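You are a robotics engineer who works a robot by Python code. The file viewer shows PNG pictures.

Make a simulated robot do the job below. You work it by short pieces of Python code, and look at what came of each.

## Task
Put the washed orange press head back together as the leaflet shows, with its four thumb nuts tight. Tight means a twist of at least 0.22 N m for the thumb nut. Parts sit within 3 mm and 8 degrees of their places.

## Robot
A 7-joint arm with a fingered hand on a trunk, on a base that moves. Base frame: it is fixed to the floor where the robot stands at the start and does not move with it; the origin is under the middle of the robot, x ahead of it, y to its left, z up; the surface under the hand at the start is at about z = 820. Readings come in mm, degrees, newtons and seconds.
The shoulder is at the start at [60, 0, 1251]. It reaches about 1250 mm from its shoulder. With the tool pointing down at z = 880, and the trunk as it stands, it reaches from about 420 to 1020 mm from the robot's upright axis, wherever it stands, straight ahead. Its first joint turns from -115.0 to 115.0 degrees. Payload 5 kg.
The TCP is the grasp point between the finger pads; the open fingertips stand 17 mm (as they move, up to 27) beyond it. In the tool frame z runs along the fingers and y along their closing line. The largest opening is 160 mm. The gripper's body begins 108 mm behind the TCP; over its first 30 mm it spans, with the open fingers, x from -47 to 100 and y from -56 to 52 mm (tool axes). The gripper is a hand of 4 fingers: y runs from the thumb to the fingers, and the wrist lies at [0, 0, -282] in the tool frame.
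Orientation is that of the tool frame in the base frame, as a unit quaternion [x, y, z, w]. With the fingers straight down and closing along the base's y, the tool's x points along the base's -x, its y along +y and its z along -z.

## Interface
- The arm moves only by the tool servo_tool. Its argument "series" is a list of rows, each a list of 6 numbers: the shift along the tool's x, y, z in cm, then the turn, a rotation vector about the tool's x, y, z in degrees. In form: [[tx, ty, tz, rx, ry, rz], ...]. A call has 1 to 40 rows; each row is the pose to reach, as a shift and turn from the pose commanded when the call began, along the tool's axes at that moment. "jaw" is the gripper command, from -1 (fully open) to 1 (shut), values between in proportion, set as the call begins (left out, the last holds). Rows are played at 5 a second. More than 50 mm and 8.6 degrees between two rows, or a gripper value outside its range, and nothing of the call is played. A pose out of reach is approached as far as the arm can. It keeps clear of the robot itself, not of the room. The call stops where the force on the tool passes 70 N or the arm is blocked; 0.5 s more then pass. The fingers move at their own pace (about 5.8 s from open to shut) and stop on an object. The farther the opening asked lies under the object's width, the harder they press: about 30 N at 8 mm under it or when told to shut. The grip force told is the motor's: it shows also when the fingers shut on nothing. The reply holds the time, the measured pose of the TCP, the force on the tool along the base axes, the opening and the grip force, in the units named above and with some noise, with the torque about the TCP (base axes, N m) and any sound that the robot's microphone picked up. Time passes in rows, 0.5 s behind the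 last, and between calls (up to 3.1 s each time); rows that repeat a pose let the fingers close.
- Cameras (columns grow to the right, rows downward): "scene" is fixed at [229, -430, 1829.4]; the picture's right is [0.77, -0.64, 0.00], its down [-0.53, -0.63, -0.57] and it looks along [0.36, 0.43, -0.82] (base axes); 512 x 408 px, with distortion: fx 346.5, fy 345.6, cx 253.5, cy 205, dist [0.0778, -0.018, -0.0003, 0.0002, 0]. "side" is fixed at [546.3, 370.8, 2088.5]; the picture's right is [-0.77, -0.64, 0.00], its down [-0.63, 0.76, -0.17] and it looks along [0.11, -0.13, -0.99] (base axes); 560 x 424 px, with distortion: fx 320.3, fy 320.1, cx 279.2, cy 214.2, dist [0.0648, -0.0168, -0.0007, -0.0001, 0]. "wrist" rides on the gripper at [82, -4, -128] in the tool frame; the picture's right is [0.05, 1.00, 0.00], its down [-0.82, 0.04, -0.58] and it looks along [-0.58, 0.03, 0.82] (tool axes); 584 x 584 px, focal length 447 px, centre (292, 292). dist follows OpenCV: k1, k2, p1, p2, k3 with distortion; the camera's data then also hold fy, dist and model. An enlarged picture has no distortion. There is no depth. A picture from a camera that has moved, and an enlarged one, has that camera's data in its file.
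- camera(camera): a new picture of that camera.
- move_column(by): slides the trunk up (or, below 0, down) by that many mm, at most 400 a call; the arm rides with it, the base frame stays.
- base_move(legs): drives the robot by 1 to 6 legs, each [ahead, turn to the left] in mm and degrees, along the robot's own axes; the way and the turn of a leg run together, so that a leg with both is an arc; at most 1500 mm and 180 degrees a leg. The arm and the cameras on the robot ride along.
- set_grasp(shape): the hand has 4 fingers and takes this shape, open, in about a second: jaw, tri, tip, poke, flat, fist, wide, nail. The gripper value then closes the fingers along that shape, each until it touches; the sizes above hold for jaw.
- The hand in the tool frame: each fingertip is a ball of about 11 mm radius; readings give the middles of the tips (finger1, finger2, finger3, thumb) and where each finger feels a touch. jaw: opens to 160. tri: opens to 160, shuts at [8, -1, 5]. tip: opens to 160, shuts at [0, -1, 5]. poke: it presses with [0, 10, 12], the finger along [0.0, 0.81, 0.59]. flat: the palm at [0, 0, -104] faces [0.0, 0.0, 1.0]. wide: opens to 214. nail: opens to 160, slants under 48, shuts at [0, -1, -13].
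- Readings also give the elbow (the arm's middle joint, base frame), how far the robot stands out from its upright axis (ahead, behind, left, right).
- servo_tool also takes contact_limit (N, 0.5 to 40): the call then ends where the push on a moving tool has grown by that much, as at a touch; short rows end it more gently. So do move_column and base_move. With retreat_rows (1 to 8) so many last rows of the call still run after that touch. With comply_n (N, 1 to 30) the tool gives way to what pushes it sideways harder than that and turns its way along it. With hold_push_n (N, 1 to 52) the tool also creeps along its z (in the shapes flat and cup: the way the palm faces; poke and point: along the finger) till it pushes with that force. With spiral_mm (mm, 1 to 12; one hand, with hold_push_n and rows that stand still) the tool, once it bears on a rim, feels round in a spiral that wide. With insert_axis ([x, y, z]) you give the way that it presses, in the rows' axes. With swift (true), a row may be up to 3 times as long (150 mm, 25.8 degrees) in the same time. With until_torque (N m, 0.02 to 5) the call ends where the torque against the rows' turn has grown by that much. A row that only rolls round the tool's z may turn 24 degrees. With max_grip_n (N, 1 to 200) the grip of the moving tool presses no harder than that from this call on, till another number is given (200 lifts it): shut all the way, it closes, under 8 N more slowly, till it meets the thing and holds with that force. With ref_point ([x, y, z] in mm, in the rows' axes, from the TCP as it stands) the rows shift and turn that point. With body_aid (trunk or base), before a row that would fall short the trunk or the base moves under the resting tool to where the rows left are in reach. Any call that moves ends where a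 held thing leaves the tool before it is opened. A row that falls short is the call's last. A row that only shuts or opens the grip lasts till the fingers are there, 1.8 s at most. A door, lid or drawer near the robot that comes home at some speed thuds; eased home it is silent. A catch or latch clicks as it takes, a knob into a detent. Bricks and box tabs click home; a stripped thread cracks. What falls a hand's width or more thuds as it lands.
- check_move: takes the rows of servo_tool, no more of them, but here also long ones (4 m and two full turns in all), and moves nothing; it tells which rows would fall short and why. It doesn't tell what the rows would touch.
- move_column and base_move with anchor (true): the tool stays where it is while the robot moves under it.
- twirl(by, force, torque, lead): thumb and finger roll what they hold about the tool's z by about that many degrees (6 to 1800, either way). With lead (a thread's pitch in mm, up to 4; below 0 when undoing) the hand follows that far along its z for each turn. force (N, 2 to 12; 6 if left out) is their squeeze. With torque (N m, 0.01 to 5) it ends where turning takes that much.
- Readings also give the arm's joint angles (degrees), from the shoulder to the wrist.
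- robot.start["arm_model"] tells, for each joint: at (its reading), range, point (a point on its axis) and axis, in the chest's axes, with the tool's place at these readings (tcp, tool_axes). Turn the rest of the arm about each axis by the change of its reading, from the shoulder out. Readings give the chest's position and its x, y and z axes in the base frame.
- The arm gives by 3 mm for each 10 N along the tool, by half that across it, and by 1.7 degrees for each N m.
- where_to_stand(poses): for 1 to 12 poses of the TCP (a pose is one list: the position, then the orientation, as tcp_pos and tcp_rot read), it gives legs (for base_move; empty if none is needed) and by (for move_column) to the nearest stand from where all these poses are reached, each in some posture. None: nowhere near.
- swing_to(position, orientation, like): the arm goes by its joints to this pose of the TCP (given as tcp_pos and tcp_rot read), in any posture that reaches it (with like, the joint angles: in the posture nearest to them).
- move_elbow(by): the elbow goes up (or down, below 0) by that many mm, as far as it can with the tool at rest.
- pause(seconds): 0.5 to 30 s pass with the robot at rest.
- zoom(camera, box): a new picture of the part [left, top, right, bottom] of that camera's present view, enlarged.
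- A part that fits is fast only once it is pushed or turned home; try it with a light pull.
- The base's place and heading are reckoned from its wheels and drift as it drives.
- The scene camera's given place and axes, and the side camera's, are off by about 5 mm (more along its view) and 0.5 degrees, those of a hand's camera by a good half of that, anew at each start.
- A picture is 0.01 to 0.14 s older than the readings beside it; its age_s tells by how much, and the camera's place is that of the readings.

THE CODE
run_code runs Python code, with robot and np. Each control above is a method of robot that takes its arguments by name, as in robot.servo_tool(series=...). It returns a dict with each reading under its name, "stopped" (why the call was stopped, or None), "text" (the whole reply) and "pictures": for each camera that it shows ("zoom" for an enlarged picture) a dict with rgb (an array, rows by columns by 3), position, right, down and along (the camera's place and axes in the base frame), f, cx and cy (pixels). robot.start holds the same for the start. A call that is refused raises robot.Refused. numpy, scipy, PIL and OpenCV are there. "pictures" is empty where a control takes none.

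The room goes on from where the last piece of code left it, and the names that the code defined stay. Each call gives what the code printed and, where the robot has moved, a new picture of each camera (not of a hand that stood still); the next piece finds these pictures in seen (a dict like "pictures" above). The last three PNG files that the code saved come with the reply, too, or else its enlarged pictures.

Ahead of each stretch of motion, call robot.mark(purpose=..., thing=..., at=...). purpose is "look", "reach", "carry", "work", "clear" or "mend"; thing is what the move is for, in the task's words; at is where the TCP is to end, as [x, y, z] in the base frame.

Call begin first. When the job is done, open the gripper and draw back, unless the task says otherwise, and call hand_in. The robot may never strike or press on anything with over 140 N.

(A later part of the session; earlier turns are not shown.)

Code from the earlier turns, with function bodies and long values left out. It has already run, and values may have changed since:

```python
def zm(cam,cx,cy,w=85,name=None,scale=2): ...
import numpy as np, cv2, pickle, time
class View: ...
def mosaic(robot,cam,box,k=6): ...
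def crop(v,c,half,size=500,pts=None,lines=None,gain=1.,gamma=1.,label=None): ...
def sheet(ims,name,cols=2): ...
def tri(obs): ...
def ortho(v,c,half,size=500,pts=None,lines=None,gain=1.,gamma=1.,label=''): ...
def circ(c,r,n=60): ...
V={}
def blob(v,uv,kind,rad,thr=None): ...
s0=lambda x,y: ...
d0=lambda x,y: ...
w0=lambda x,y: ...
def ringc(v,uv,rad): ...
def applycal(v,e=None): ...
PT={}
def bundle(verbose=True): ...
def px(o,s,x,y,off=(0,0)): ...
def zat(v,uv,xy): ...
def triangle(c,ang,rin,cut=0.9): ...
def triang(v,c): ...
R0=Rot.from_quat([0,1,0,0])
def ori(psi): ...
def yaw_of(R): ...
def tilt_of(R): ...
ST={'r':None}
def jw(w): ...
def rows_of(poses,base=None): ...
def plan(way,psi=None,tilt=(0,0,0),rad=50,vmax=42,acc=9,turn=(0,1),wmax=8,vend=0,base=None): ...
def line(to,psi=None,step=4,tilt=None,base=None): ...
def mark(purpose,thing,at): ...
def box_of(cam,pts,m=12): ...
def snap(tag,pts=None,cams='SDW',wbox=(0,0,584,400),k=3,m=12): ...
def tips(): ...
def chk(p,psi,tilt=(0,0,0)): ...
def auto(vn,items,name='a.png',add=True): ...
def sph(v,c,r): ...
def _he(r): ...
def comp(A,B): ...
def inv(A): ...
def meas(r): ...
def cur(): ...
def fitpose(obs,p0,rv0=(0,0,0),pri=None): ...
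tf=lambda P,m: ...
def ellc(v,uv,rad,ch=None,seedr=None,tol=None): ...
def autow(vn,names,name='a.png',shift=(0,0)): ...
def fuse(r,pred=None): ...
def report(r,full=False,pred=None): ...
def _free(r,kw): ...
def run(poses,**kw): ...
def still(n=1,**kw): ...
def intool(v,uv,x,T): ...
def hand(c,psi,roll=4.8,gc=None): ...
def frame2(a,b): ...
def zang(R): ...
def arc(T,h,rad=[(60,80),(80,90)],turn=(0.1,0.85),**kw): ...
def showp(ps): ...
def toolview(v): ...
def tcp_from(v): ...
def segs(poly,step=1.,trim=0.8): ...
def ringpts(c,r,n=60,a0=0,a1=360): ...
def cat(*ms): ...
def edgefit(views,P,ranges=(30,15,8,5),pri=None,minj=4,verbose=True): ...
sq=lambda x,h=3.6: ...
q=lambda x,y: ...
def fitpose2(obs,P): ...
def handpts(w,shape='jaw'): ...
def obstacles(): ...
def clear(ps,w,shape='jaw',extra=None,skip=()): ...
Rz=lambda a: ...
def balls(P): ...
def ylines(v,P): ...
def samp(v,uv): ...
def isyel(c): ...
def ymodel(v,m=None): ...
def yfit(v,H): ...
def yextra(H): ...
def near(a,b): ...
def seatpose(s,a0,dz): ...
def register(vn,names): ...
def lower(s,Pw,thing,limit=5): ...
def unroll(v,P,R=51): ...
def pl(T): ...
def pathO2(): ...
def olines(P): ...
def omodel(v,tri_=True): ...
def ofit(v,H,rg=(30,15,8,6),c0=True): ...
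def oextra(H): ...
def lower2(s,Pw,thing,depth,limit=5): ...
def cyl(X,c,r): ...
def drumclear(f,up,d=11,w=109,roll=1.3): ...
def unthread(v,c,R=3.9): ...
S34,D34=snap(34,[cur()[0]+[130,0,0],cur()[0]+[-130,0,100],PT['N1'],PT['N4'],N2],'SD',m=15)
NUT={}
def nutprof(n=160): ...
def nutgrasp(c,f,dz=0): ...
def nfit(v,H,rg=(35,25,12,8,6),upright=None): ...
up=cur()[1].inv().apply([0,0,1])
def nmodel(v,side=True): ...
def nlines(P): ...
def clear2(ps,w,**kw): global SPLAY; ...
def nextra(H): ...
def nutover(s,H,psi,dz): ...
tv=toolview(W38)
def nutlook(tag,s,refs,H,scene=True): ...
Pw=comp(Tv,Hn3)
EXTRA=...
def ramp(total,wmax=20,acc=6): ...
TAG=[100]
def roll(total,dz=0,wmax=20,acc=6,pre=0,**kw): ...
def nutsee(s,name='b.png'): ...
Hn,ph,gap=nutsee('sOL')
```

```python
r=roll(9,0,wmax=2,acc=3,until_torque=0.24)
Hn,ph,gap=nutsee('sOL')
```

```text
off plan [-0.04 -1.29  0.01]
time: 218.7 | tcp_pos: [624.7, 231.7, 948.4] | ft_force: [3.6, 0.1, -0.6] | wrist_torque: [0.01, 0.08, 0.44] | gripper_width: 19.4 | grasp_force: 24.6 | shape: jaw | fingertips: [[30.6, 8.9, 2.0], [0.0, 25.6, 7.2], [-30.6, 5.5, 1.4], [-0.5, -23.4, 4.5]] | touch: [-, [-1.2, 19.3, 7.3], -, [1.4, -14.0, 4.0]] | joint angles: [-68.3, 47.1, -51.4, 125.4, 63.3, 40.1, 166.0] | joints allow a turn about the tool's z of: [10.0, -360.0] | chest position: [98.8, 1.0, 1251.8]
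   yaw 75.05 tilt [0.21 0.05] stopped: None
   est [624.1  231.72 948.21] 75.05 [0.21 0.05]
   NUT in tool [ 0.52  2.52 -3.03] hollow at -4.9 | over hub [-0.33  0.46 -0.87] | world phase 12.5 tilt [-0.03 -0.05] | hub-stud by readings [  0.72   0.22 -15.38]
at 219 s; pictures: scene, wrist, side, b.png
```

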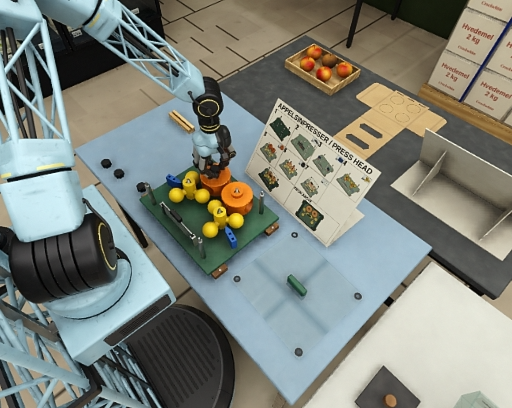

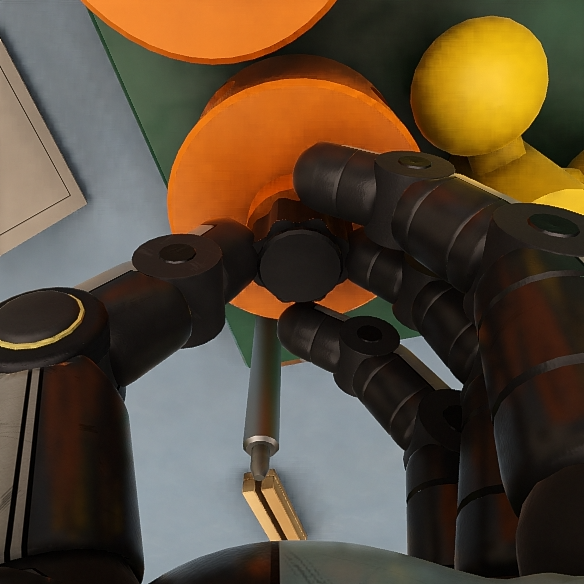

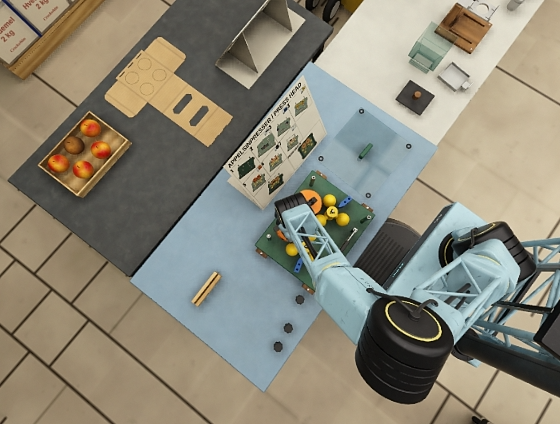

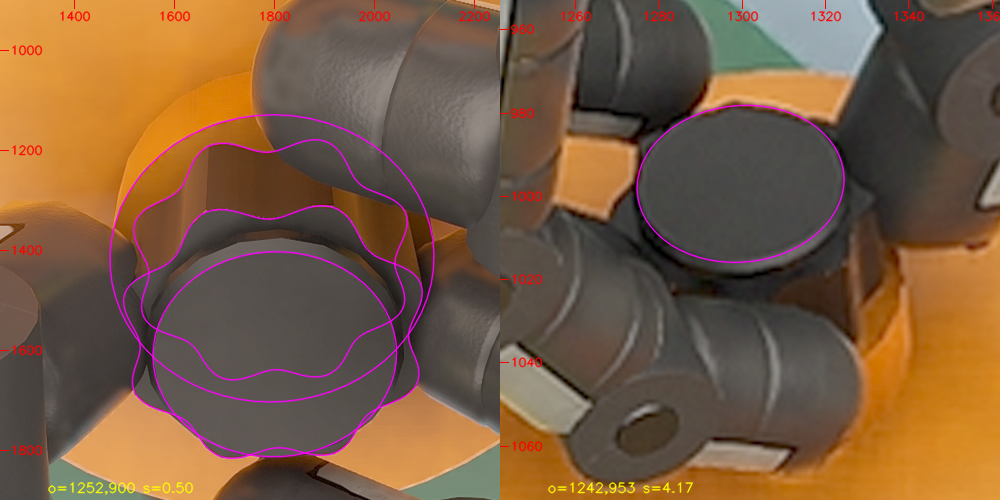

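```python
mark('clear','thumb nut',cur()[0])
ST['var']=5; r=still(1,jaw=jw(46)); fuse(r)
Hn,ph,gap=nutsee('sOL','a.png')
assert min(t[1] for t in r['fingertips'][:3])>25
PSI=[-285.]
def yaw_of(R):
    m=(R*R0.inv()).as_matrix(); a=np.degrees(np.arctan2(m[1,0]-m[0,1],m[0,0]+m[1,1]))
    return a+360*round((PSI[0]-a)/360)
def arc2(T,psi,h,rad,turn,**kw):
    p=cur()[0]; return plan([[p[0],p[1],h],[T[0][0],T[0][1],h],T[0]],psi,tilt_of(T[1]),rad=rad,turn=turn,**kw)
EXTRA+=[('nutOL',PT['sOL']+[0,0,5],18)]
NH=20.2
def nutgrasp(c,psi,dz=0): return hand(np.asarray(c)+[0,0,dz],psi,roll=0,gc=[0,0,-0.6])
T=nutgrasp(NUT['N2'][0],-63.2,3)
ps=arc2(T,-63.2,1015,[(35,50),(50,70)],(0.0,0.88),acc=8,wmax=8.3); print(len(ps))
c=clear(ps,46,skip=('nutOL','sOL','drumLhub')); assert c>4
t=robot.check_move(series=rows_of(ps))['text']; print(t); assert t.startswith('every')
mark('reach','thumb nut',T[0]-[0,0,3])
PSI[0]=-63; r=run(ps)
W41,=snap(41,None,'W',wbox=(195,130,389,324),k=3); tv=toolview(W41); up=cur()[1].inv().apply([0,0,1])
Hn=nfit(tv,comp(inv(cur()),NUT['N2']),upright=up); Pw=comp(cur(),Hn); print(Hn[0],Pw[0]-NUT['N2'][0],Pw[1].as_euler('xyz',degrees=True))
sheet([crop(tv,(1752,1420),500,600,lines=nlines(Hn),gamma=.5)],'b.png',1)
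```

```text
off plan [ 0.45  0.23 -0.18]
time: 221.2 | tcp_pos: [625.2, 231.9, 948.2] | ft_force: [0.4, 0.4, 0.1] | mean force: [0.26, -0.04, 0.35] | wrist_torque: [-0.01, 0.05, 0.02] | gripper_width: 45.9 | grasp_force: 0.0 | shape: jaw | fingertips: [[29.8, 33.4, 6.9], [-0.4, 33.6, 6.4], [-30.5, 33.3, 5.9], [-0.1, -36.3, 4.5]] | joint angles: [-68.1, 47.2, -51.2, 125.1, 63.0, 40.3, 165.6] | joints allow a turn about the tool's z of: [10.0, -360.0] | chest position: [98.4, 1.2, 1251.8]
   yaw 75.83 tilt [0.21 0.26] stopped: None
   est [624.54 231.94 948.03] 75.83 [0.21 0.26]
   NUT in tool [ 0.82  3.01 -3.5 ] hollow at -4.8 | over hub [-0.2   0.52 -0.47] | world phase 13.2 tilt [-0.04 -0.03] | hub-stud by readings [  0.59   0.32 -15.49]
34
clearance [(13.7, 'drumL'), (29.9, 'sYL'), (30.0, 'sYLhub'), (39.6, 'pFL')]
would fall short: row 25 (row 25: the arm would meet the robot's body; short by 8.0 mm and 204.0 degrees; another posture of the arm reaches the last pose; with body_aid the robot looks for a place from which the rows are in reach)
fingertips at the last pose, as now bent (base frame): [[440.0, 459.0, 835.0], [453.0, 432.0, 835.0], [465.0, 405.0, 837.0], [390.0, 402.0, 838.0]]
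Traceback (most recent call last):
  File "code79", line 18, in <module>
    t=robot.check_move(series=rows_of(ps))['text']; print(t); assert t.startswith('every')
                                                                     ~~~~~~~~~~~~^^^^^^^^^
AssertionError
at 221 s; pictures: scene, wrist, side, a.png
```

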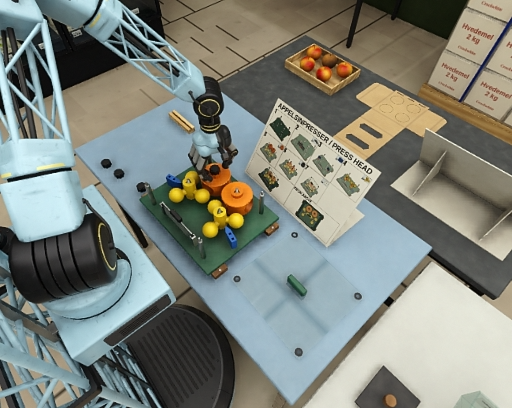

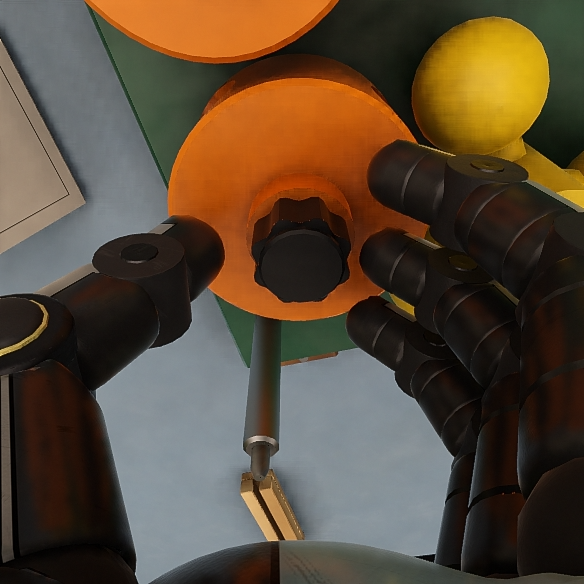

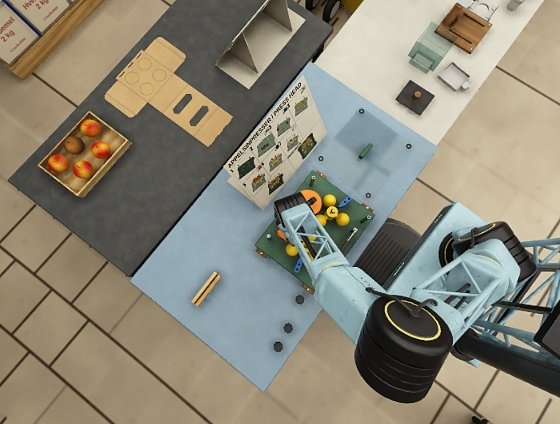

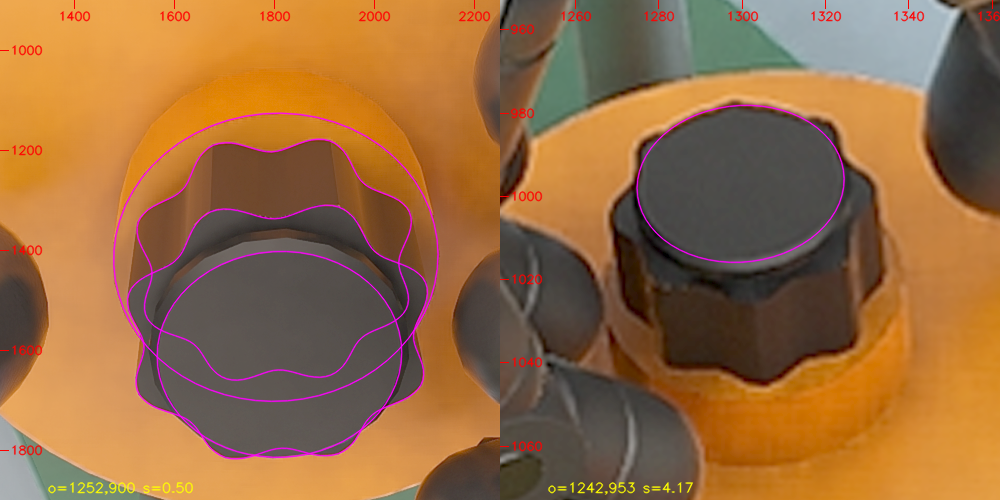

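```python
def rows_of(poses,base=None):
    p,R=base or cur(); out=[]; prev=np.zeros(3)
    for q,Q in poses:
        v=(R.inv()*Q).as_rotvec(degrees=True); n=np.linalg.norm(v)
        if n>1e-6: v=min([v/n*(n+360*k) for k in (-1,0,1)],key=lambda x:np.linalg.norm(x-prev))
        prev=v; out.append([float(a) for a in np.r_[R.inv().apply(np.asarray(q,float)-p)/10,v]])
    return out
t=robot.check_move(series=rows_of(ps))['text']; print(t); assert t.startswith('every')
mark('reach','thumb nut',T[0]-[0,0,3])
PSI[0]=-63; r=run(ps)
W41,=snap(41,None,'W',wbox=(195,130,389,324),k=3); tv=toolview(W41); up=cur()[1].inv().apply([0,0,1])
Hn=nfit(tv,comp(inv(cur()),NUT['N2']),upright=up); Pw=comp(cur(),Hn); print(Hn[0],Pw[0]-NUT['N2'][0],Pw[1].as_euler('xyz',degrees=True))
sheet([crop(tv,(1752,1420),500,600,lines=nlines(Hn),gamma=.5)],'b.png',1)
```

```text
every row is in reach
fingertips at the last pose, as now bent (base frame): [[440.0, 459.0, 835.0], [453.0, 432.0, 835.0], [465.0, 405.0, 837.0], [390.0, 402.0, 838.0]]
time: 228.4 | tcp_pos: [422.8, 417.8, 842.4] | ft_force: [-0.7, 0.9, -0.2] | wrist_torque: [0.01, 0.02, 0.02] | gripper_width: 45.3 | grasp_force: 0.0 | shape: jaw | fingertips: [[29.8, 33.4, 6.9], [-0.4, 33.6, 6.4], [-30.5, 33.3, 5.9], [0.0, -34.9, 4.6]] | joint angles: [-59.7, 45.0, -1.9, 126.7, 5.7, 8.3, 27.3] | joints allow a turn about the tool's z of: [210.0, -270.0] | chest position: [98.6, 1.4, 1251.5]
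   yaw -64.58 tilt [-0.39 -0.45] stopped: None
   est [422.94 417.6  841.63] -64.58 [-0.39 -0.45]
edges [290] inl 208 sd [0.05 0.01 0.09 0.02 0.02 0.09]
[-1.78 -5.02  2.2 ] [ 0.24  0.95 -0.73] [0.01 0.   4.3 ]
at 228 s; pictures: scene, wrist, side, b.png
```

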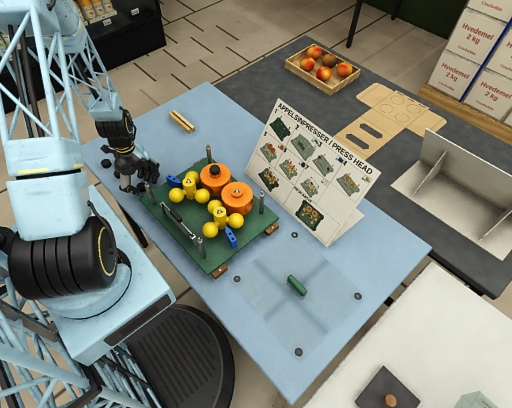

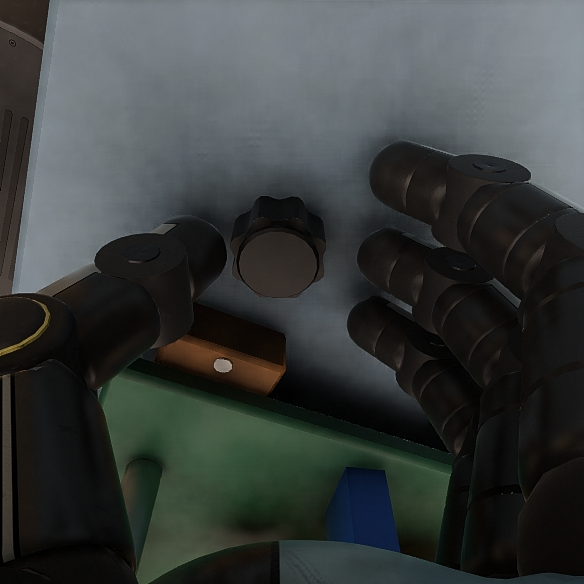

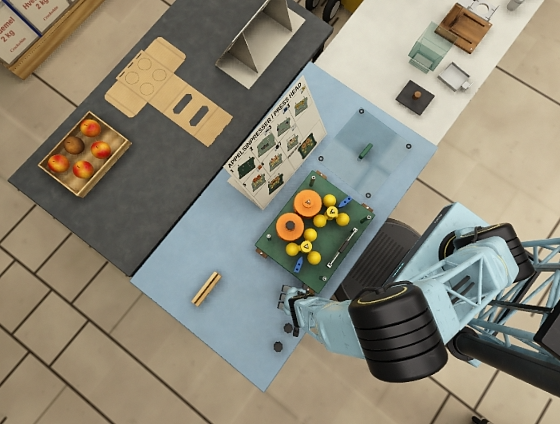

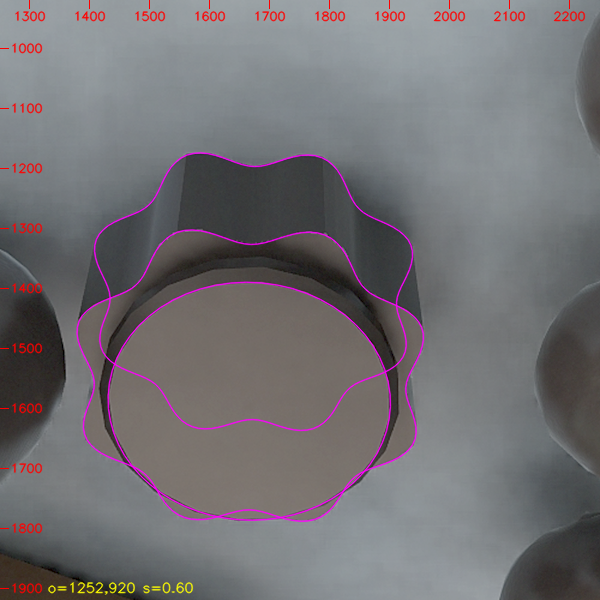

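```python
def pinch(Pw,psi):
    T=nutgrasp(Pw[0],psi); d=T[0]-cur()[0]; print('shift',d); assert np.linalg.norm(d)<9
    ps=line(T[0],psi,step=3.5,tilt=(0,0,0)); r=run(ps+[T]*(7-len(ps)),jaw=jw(23),max_grip_n=10)
    TAG[0]+=1; Wv,=snap(TAG[0],None,'W',wbox=(195,150,389,344),k=3); tv=toolview(Wv); del V['W%d'%TAG[0]]
    Hn=nfit(tv,comp(inv(cur()),Pw),(50,35,25,12,8,6)); P=comp(cur(),Hn); print(Hn[0],P[0]-Pw[0],P[1].as_euler('xyz',degrees=True))
    sheet([crop(tv,(1752,1480),500,600,lines=nlines(Hn),gamma=.5)],'a.png',1)
    return Hn
Hn=pinch(Pw,-63.2)
```

```text
shift [-3.75 -3.78 -2.8 ]
   off plan [-0.63  0.53  0.19]
time: 229.9 | tcp_pos: [418.0, 414.6, 839.9] | ft_force: [0.6, -0.1, 0.5] | mean force: [-0.07, -0.03, 0.37] | wrist_torque: [0.02, -0.03, 0.03] | gripper_width: 27.9 | grasp_force: 10.1 | shape: jaw | fingertips: [[29.6, 20.6, 5.2], [0.0, 26.4, 7.0], [-29.8, 20.1, 4.6], [-0.5, -24.9, 3.2]] | touch: [-, [0.1, 18.5, 5.6], -, [-0.3, -13.8, 3.7]] | joint angles: [-58.0, 45.1, -0.3, 127.4, 5.0, 7.4, 25.9] | joints allow a turn about the tool's z of: [210.0, -270.0] | chest position: [98.4, 1.2, 1251.5]
   yaw -63.16 tilt [0.15 0.14] stopped: None
   est [418.85 414.1  838.93] -63.16 [0.15 0.14]
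edges [282] inl 197 sd [0.05 0.02 0.09 0.11 0.08 0.12]
[-0.34  2.22 -1.02] [1.8  0.97 0.52] [-1.11  2.74  4.42]
at 230 s; pictures: scene, wrist, side, a.png
```

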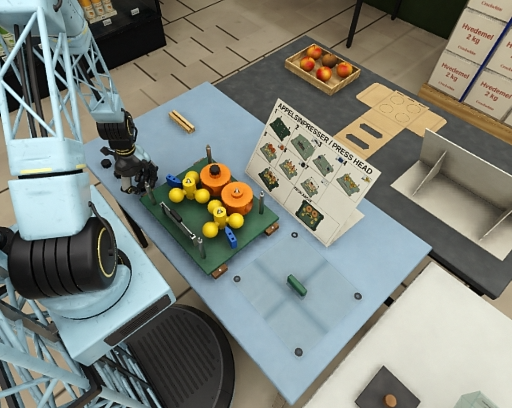

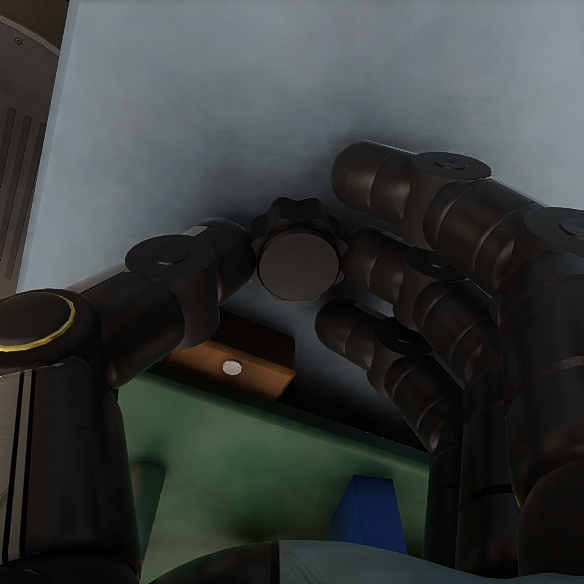

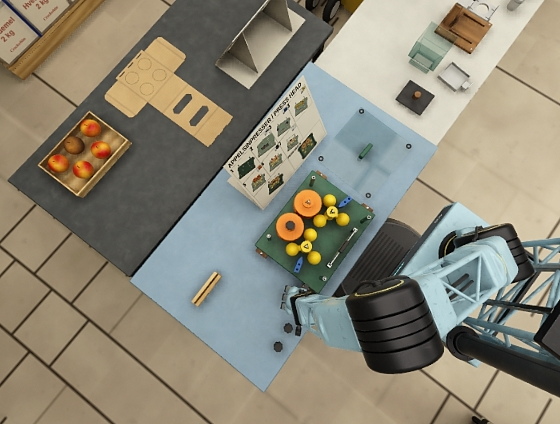

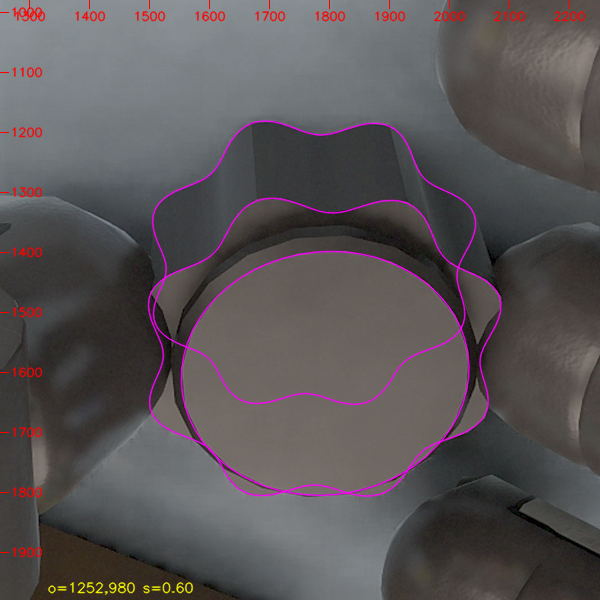

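```python
def carrynut(s,Hn,psi):
    T=nutover(s,Hn,psi,7)
    ps=arc2(T,psi,1022,[(70,60),(60,32)],(0.12,0.97),acc=7,vmax=36,wmax=8.3); print(len(ps),tilt_of(T[1]))
    c=clear(ps,30,extra=nextra(Hn)); assert c>4
    t=robot.check_move(series=rows_of(ps))['text']; assert t.startswith('every'),t
    test=ps[3::4]+[T]+[(PT[s]+[0,0,5],ori(a)) for a in np.linspace(psi,psi-405,19)]
    print('stroke:',robot.check_move(series=rows_of(test))['text'].split('\n')[0])
    return T,ps
T,ps=carrynut('sOR',Hn,122)
mark('carry','thumb nut',T[0]-[0,0,17])
PSI[0]=122; r=run(ps)
def overstud(s,Hn):
    TAG[0]+=1; t=TAG[0]
    Wv,Sv,Dv=snap(t,[PT[s]+[0,0,10]],'WSD',wbox=(0,0,584,584),k=3,m=10); tv=toolview(Wv); del V['S%d'%t],V['D%d'%t],V['W%d'%t]
    up=cur()[1].inv().apply([0,0,1]); H0=comp(inv(cur()),SEAT[s])
    pri=lambda Q:(Q[1]*H0[1].inv()).as_rotvec(degrees=True)/0.05
    def m(P):
        c=tf(inv(P),tv.pos); a=np.degrees(np.arctan2(c[1],c[0]))
        if s[1]=='O': return cat(ringpts([0,0,0],19.95,50,a-80,a+80),ringpts([0,0,-14],19.95,40,a-60,a+60),ringpts([0,0,-14],50,120,a-120,a+120),ringpts([0,0,-16],52,40,a-50,a+50))
        M,Tn=ymodel(tv)(P); k=M[:,2]<-5
        return cat(ringpts([0,0,0],19.95,60,a-80,a+80),(M[k],Tn[k]))
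    Hd=edgefit([(tv,m)],H0,(30,15,8,6),minj=1,pri=pri); Tv=comp(SEAT[s],inv(Hd)); print('hand by sight - readings',Tv[0]-cur()[0])
    Hn=nfit(tv,Hn); Pw=comp(Tv,Hn); print('nut',Hn[0],Pw[1].as_euler('xyz',degrees=True),'bottom-stud',tf(Pw,[0,0,-NH])-PT[s])
    sheet([crop(tv,(1752,1250),700,500,lines=nlines(Hn)+(olines(Hd)[:3] if s[1]=='O' else ylines(tv,Hd)),gamma=.5),crop(Sv,PT[s]+[0,0,5],70,500,gamma=.6,lines=nlines(Pw)),crop(Dv,PT[s]+[0,0,5],70,500,gamma=.6,lines=nlines(Pw))],'b.png',3)
    return Tv,Hn
SEAT={}
for s in ['sOR','sYL','sYR']:
    P0=seatpose(s,0,-87.4); ms=[(S34,omodel(S34,False) if s[1]=='O' else ymodel(S34))]
    SEAT[s]=edgefit(ms,P0,(10,8),pri=lambda Q:np.r_[(Q[0][2]-P0[0][2])/0.01,np.cross(Q[1].apply([0,0,1]),[0,0,1])/np.radians(0.02),zang(Q[1]*P0[1].inv())/0.3]); print(s,SEAT[s][0]-P0[0],zang(SEAT[s][1]*P0[1].inv()))
Tv,Hn2=overstud('sOR',Hn)
```

```text
31 [-1.69  2.37 -0.  ]
clearance [(7.0, 'sOR'), (22.4, 'drumRhub'), (36.4, 'drumR'), (39.1, 'pFR')]
stroke: every row is in reach
   off plan [-0.6   0.46 -1.2 ]
time: 236.6 | tcp_pos: [628.0, 120.3, 971.9] | ft_force: [0.5, -0.5, -1.2] | wrist_torque: [0.02, 0.0, -0.01] | gripper_width: 24.9 | grasp_force: 7.3 | shape: jaw | fingertips: [[29.6, 20.6, 5.2], [0.0, 26.4, 7.0], [-29.8, 20.1, 4.6], [0.4, -24.5, 4.5]] | touch: [-, [0.0, 17.9, 7.0], -, [-0.2, -14.1, 4.2]] | joint angles: [16.7, 35.3, 37.0, 128.5, -42.8, 32.3, -157.9] | joints allow a turn about the tool's z of: [360.0, -40.0] | chest position: [98.4, 1.0, 1251.5]
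   yaw 122.05 tilt [-1.71  2.27] stopped: None
   est [627.49 120.61 971.56] 122.05 [-1.71  2.27]
edges [164] inl 110 sd [0.04 0.04 0.01 0.02 0.02 0.3 ]
sOR [0.12 0.63 0.  ] 0.00035775725026453625
edges [264] inl 190 sd [0.03 0.03 0.01 0.02 0.02 0.06]
sYL [ 0.23  0.32 -0.  ] 0.5107813553349392
edges [0] inl 0 sd [10.   10.    0.01  0.02  0.02  0.3 ]
sYR [0. 0. 0.] 0.0
edges [225] inl 169 sd [0.02 0.02 0.09 0.05 0.05 0.05]
hand by sight - readings [-0.65 -0.89  0.65]
edges [282] inl 187 sd [0.05 0.02 0.1  0.1  0.07 0.12]
nut [-0.2   1.7  -0.42] [   0.73   -1.51 -170.4 ] bottom-stud [-1.16 -0.7   6.01]
at 237 s; pictures: scene, wrist, side, b.png
```

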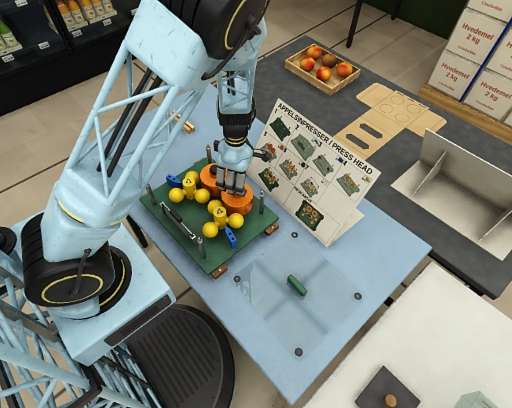

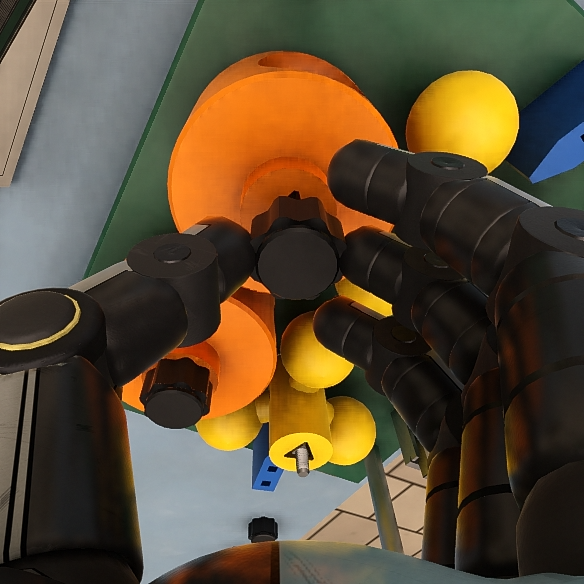

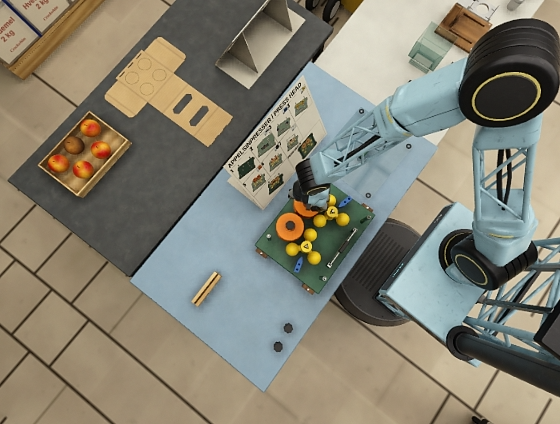

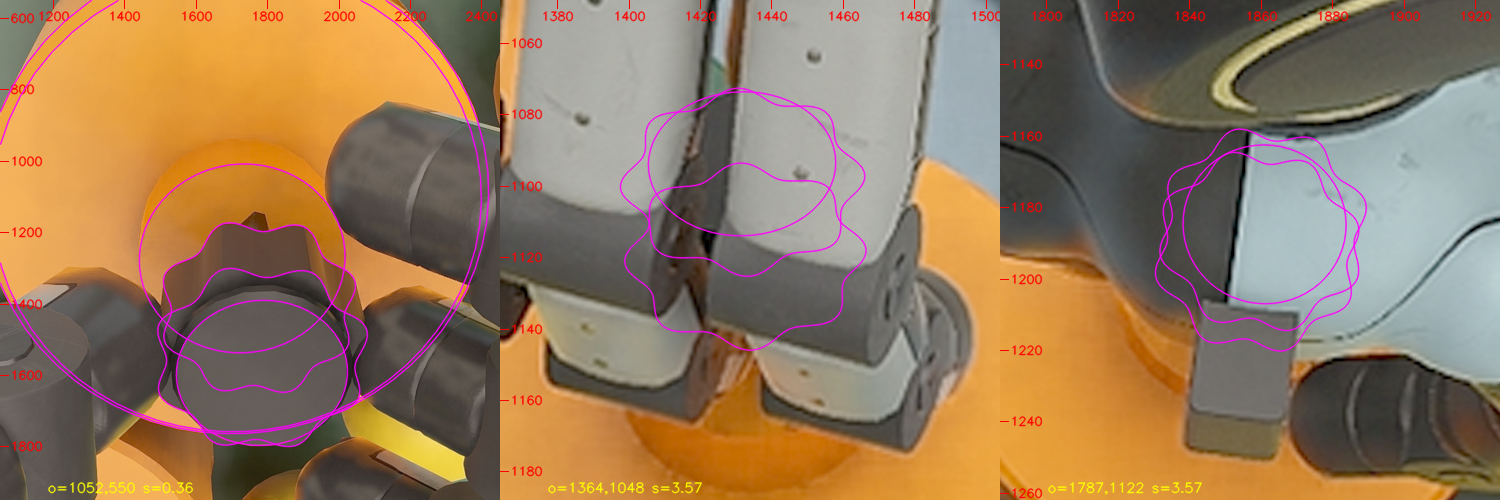

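```python
def seton(s,Tv,Hn,psi):
    assert np.linalg.norm(Tv[0]-cur()[0])<2.5
    ST['est']=(0.7*Tv[0]+0.3*cur()[0],cur()[1]); ST['var']=0.03
    R=ori(psi); lean=np.degrees(np.arccos((R*Hn[1]).apply([0,0,1])[2])); print('lean',lean); assert lean<2.5
    c=PT[s]+[0,0,2.5+3]-R.apply(tf(Hn,[0,0,-NH+3])); print('shift',c-cur()[0])
    ps=line(c,psi,step=2,tilt=(0,0,0))+[(c-[0,0,d],R) for d in [1,2.2,3.5,5,6.7,8.4,9.8,10.8,11.6,12.4,13.2,14,14.8]]
    r=run(ps,contact_limit=2.5); print('bottom-stud',tf(comp(cur(),Hn),[0,0,-NH])-PT[s]); return r
r=seton('sOR',Tv,Hn2,122)
Hn,ph,gap=nutsee('sOR')
```

```text
lean 1.1748147397588136
shift [ 0.23 -0.12 -3.23]
time: 239.6 | tcp_pos: [627.4, 120.1, 957.3] | ft_force: [-0.8, 0.4, -1.5] | wrist_torque: [0.02, 0.04, -0.01] | gripper_width: 25.4 | grasp_force: 7.0 | shape: jaw | fingertips: [[29.6, 20.6, 5.2], [0.0, 26.4, 7.0], [-29.8, 20.1, 4.6], [0.4, -24.5, 4.5]] | touch: [-, [0.5, 16.9, 6.9], -, [0.5, -14.8, 4.3]] | joint angles: [15.5, 35.7, 34.5, 130.2, -46.2, 27.0, -155.4] | joints allow a turn about the tool's z of: [360.0, -40.0] | chest position: [98.5, 1.0, 1251.5] | stopped in row 13: the force on the tool changed by as much as was asked; the commanded pose now lies on the row's line, as far along as the tool got
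   yaw 122.03 tilt [0.11 0.13] stopped: stopped in row 13: the force on the tool changed by as much as was asked; the commanded pose now lies on the row's line, as far along as the tool got
   est [627.15 119.99 956.81] 122.03 [0.11 0.13]
bottom-stud [-0.12  0.19 -9.48]
   NUT in tool [-0.39  1.21 -0.1 ] hollow at -0.1 | over hub [-0.21  0.45  5.21] | world phase 9.6 tilt [-0.15  0.02] | hub-stud by readings [  0.29   0.34 -15.02]
at 240 s; pictures: scene, wrist, side, b.png
```

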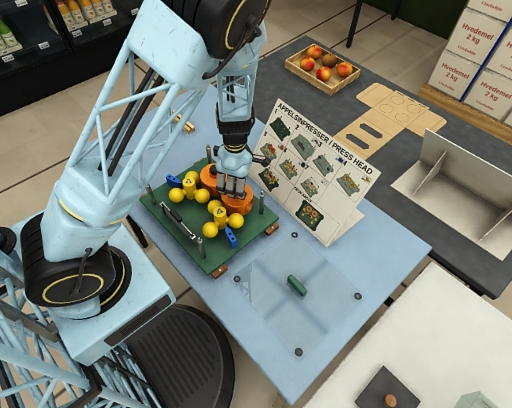

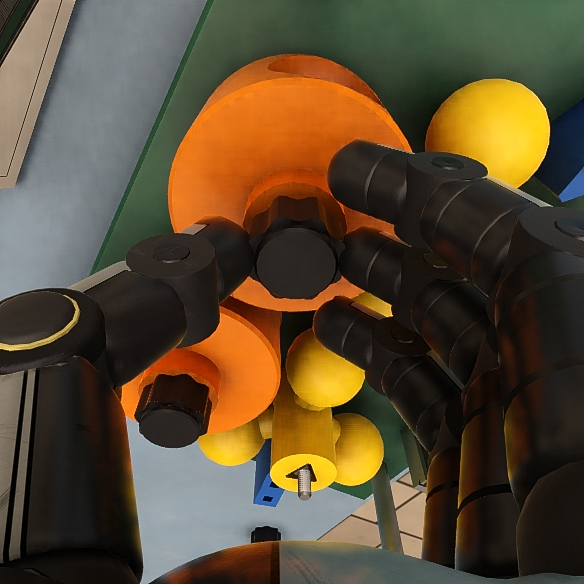

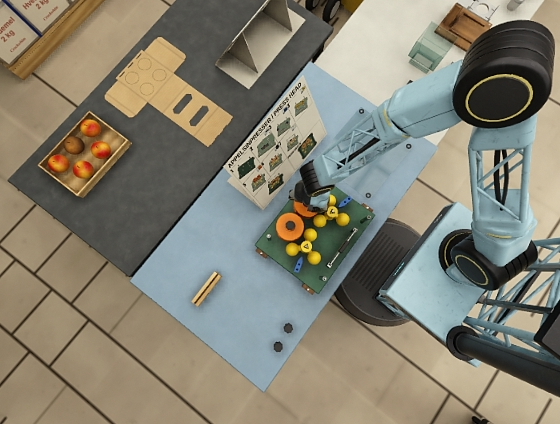

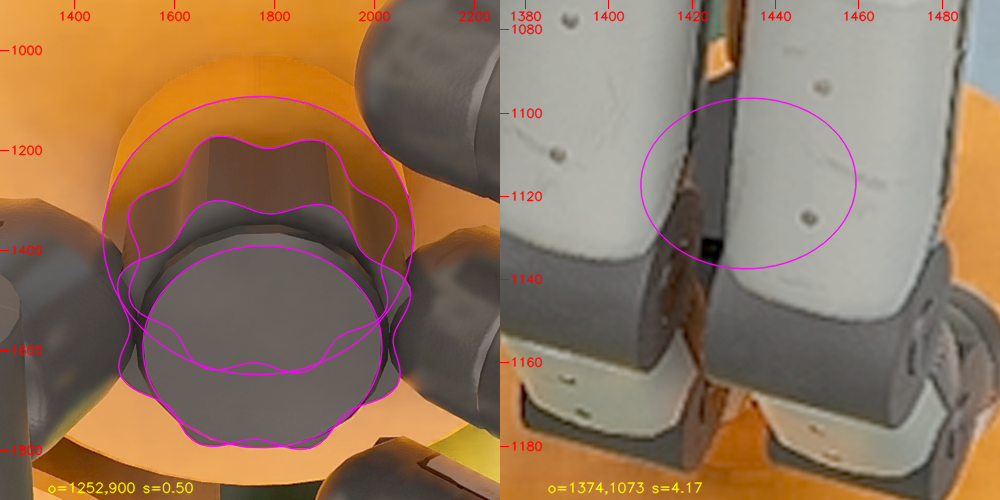

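```python
def roll(total,dz=0,wmax=20,acc=6,pre=0,c=(0,0),to=None,angles=None,**kw):
    a=ramp(total,wmax,acc) if angles is None else np.asarray(angles,float); c=np.array([c[0],c[1],0.]); to=c if to is None else np.array([to[0],to[1],0.])
    sh=lambda x:c-Rz(x).apply(c+(to-c)*x/total)+[0,0,dz*x/total]
    rows=[[0.]*6]*pre+[[float(k) for k in np.r_[sh(x)/10,0,0,x]] for x in a]
    pred=comp(cur(),(sh(total),Rz(total))); y0=yaw_of(cur()[1])
    r=robot.servo_tool(series=rows,**kw)
    if r['stopped'] is None: PSI[0]=y0-total
    else:
        import re; k=int(re.search(r'row (\d+)',r['stopped']).group(1)); PSI[0]=y0-rows[k-1][5]
    return report(r,pred=pred if r['stopped'] is None else None)
mark('work','thumb nut',cur()[0]-[0,0,8])
AX=Hn[0][:2].copy()
r=roll(405,1.4,wmax=18,acc=5,c=AX,until_torque=0.15)
g0=gap; Hn,ph,gap=nutsee('sOR')
```

```text
Traceback (most recent call last):
  File "code84", line 14, in <module>
    r=roll(405,1.4,wmax=18,acc=5,c=AX,until_torque=0.15)
  File "code84", line 7, in roll
    r=robot.servo_tool(series=rows,**kw)
Refused: 401.34870709500143 is not a number from -400 to 400
at 240 s; pictures: none, as the robot has not moved
```

```python
def roll(total,dz=0,wmax=20,acc=6,pre=0,c=(0,0),to=None,angles=None,**kw):
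    a=ramp(total,wmax,acc) if angles is None else np.asarray(angles,float); c=np.array([c[0],c[1],0.]); to=c if to is None else np.array([to[0],to[1],0.])
    sh=lambda x:c-Rz(x).apply(c+(to-c)*x/total)+[0,0,dz*x/total]
    rows=[[0.]*6]*pre+[[float(k) for k in np.r_[sh(x)/10,0,0,(x+180)%360-180]] for x in a]
    pred=comp(cur(),(sh(total),Rz(total))); y0=yaw_of(cur()[1])
    r=robot.servo_tool(series=rows,**kw)
    if r['stopped'] is None: PSI[0]=y0-total
    else:
        import re; m=re.search(r'row (\d+)',r['stopped']); k=int(m.group(1)) if m else len(rows); PSI[0]=y0-([0]*pre+list(a))[k-1]
    return report(r,pred=pred if r['stopped'] is None else None)
r=roll(405,1.4,wmax=18,acc=5,c=AX,until_torque=0.15)
g0=gap; Hn,ph,gap=nutsee('sOR')
```

```text
off plan [ 0.73  0.15 -0.14]
time: 245.3 | tcp_pos: [628.6, 119.5, 955.6] | ft_force: [0.2, 2.3, -0.1] | wrist_torque: [0.03, 0.02, 0.03] | gripper_width: 24.0 | grasp_force: 7.6 | shape: jaw | fingertips: [[29.6, 21.3, 5.5], [0.0, 26.4, 7.0], [-29.9, 20.9, 5.7], [0.1, -25.4, 3.6]] | touch: [-, [0.1, 16.6, 7.5], -, [0.7, -14.5, 3.1]] | joint angles: [-60.6, 47.2, -56.1, 130.3, 67.5, 41.6, 146.8] | joints allow a turn about the tool's z of: [30.0, -360.0] | chest position: [98.5, 1.3, 1252.0]
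   yaw -282.80 tilt [0.18 0.11] stopped: None
   est [627.4  119.11 955.33] -282.80 [0.18 0.11]
   NUT in tool [-0.59  0.97  0.34] hollow at -3.4 | over hub [0.25 0.07 3.86] | world phase 13.1 tilt [-0.05  0.12] | hub-stud by readings [  0.52   0.49 -15.58]
at 245 s; pictures: scene, wrist, side, b.png
```

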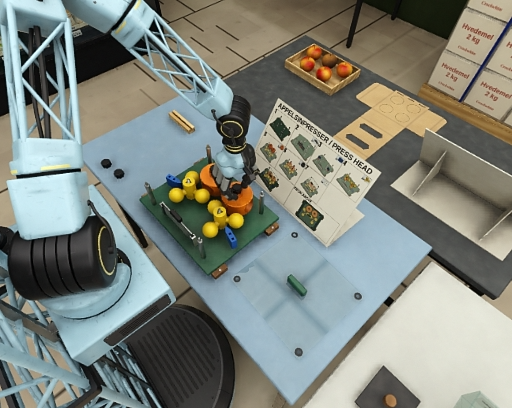

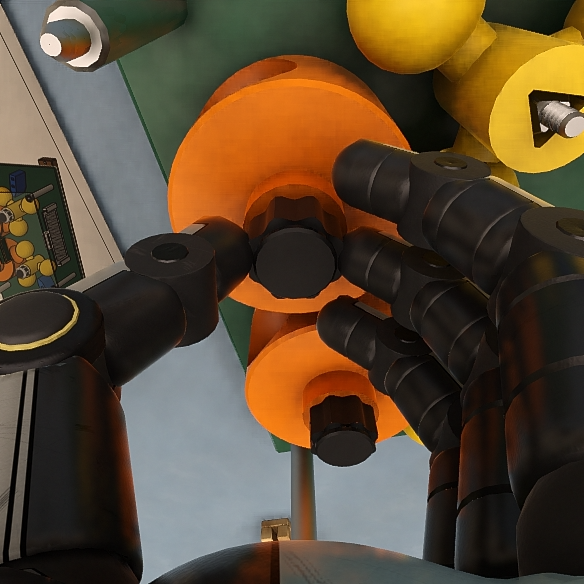

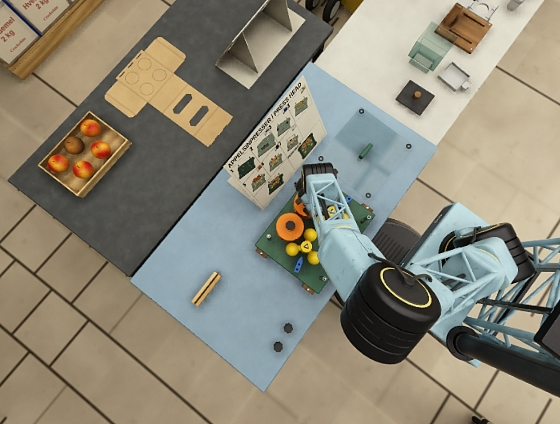

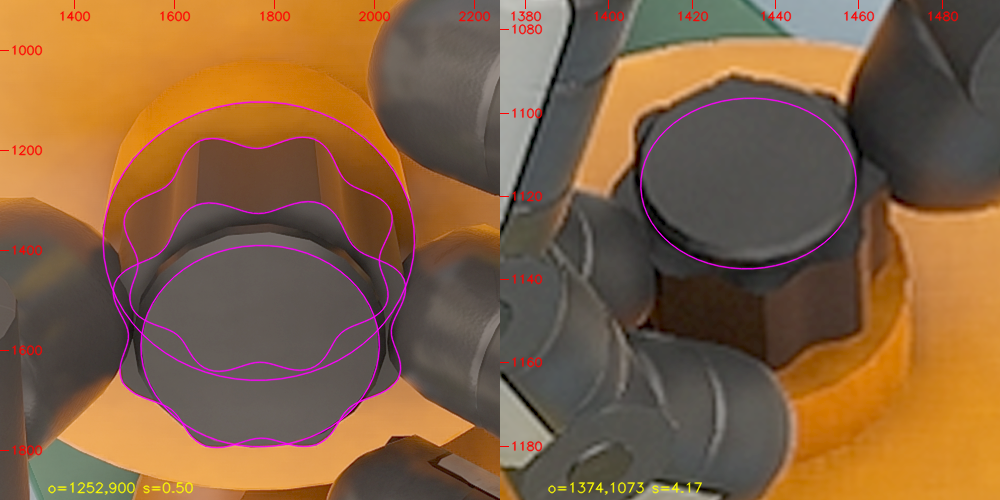

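```python
def back(Hn,ph,total,to):
    dz=float(np.clip(Hn[0][2]+3.2,-1,4))
    r=roll(-total+np.clip(ph,-5,5),dz,wmax=22,acc=7,pre=1,c=AX,to=to,jaw=jw(43)); AX[:]=to
    assert r['stopped'] is None
for i in range(2):
    back(Hn,ph,405,(0,0.8))
    r=roll(407,1.4,wmax=18,pre=1,c=AX,jaw=jw(23),max_grip_n=10,until_torque=0.15)
    g0=gap; Hn,ph,gap=nutsee('sOR','ab'[i]+'.png')
    if r['stopped'] or g0-gap<0.9: break
```

```text
off plan [ 0.18 -0.22 -0.42]
time: 251.3 | tcp_pos: [627.5, 119.9, 951.7] | ft_force: [0.1, -0.6, 0.3] | wrist_torque: [-0.01, -0.01, 0.01] | gripper_width: 42.0 | grasp_force: 0.1 | shape: jaw | fingertips: [[30.0, 31.8, 6.2], [0.1, 31.7, 6.3], [-30.3, 31.9, 5.9], [-0.1, -34.2, 4.8]] | joint angles: [15.2, 36.2, 34.1, 130.2, -47.4, 26.6, -157.6] | joints allow a turn about the tool's z of: [360.0, -30.0] | chest position: [98.6, 1.0, 1251.7]
   yaw 125.55 tilt [0.15 0.09] stopped: None
   est [627.02 120.14 951.62] 125.55 [0.15 0.09]
   off plan [ 0.7  -1.03  0.55]
time: 258.0 | tcp_pos: [628.1, 118.4, 950.1] | ft_force: [1.0, 0.5, 0.1] | wrist_torque: [-0.02, 0.05, 0.08] | gripper_width: 25.1 | grasp_force: 7.6 | shape: jaw | fingertips: [[29.9, 18.1, 4.5], [0.6, 25.9, 7.3], [-30.9, 20.3, 4.6], [0.1, -25.3, 4.3]] | touch: [-, [-0.5, 17.7, 6.7], -, [0.0, -14.9, 3.9]] | joint angles: [-60.1, 47.6, -55.4, 130.3, 68.6, 41.1, 145.0] | joints allow a turn about the tool's z of: [30.0, -360.0] | chest position: [100.0, -0.3, 1252.6]
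   yaw -281.52 tilt [0.23 0.06] stopped: None
   est [627.41 119.14 950.42] -281.52 [0.23 0.06]
   NUT in tool [-0.48  1.45 -3.64] hollow at -1.8 | over hub [0.23 0.   2.58] | world phase 12.8 tilt [-0.05  0.18] | hub-stud by readings [ -0.     0.49 -15.23]
   off plan [ 0.19 -0.42 -0.43]
time: 264.1 | tcp_pos: [627.9, 118.9, 950.6] | ft_force: [0.2, -0.9, -0.8] | wrist_torque: [0.01, 0.0, 0.06] | gripper_width: 42.6 | grasp_force: 0.0 | shape: jaw | fingertips: [[29.7, 30.0, 5.7], [0.4, 32.0, 6.0], [-30.3, 32.2, 6.0], [-0.3, -35.5, 5.2]] | joint angles: [15.4, 36.4, 34.4, 130.4, -48.6, 26.4, -156.6] | joints allow a turn about the tool's z of: [360.0, -30.0] | chest position: [100.3, -0.4, 1252.2]
   yaw 125.39 tilt [0.15 0.03] stopped: None
   est [627.34 119.62 950.71] 125.39 [0.15 0.03]
   off plan [ 0.35 -0.4   0.02]
time: 270.9 | tcp_pos: [628.0, 118.3, 949.8] | ft_force: [0.1, 0.5, 0.6] | wrist_torque: [-0.04, -0.03, 0.02] | gripper_width: 24.8 | grasp_force: 6.8 | shape: jaw | fingertips: [[30.1, 18.6, 5.1], [-0.2, 26.8, 6.6], [-30.3, 19.0, 5.6], [0.3, -24.8, 4.0]] | touch: [-, [-0.5, 17.7, 7.3], -, [-0.3, -15.4, 3.8]] | joint angles: [-60.5, 47.9, -56.1, 130.4, 68.9, 41.8, 144.9] | joints allow a turn about the tool's z of: [30.0, -360.0] | chest position: [100.2, -0.6, 1249.9]
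   yaw -281.70 tilt [0.25 0.02] stopped: None
   est [627.59 118.86 949.32] -281.70 [0.25 0.02]
   NUT in tool [-0.64  1.3  -2.45] hollow at -2.4 | over hub [0.24 0.04 1.13] | world phase 13.2 tilt [-0.13  0.22] | hub-stud by readings [  0.37   0.28 -16.08]
at 271 s; pictures: scene, wrist, side, a.png, b.png
```

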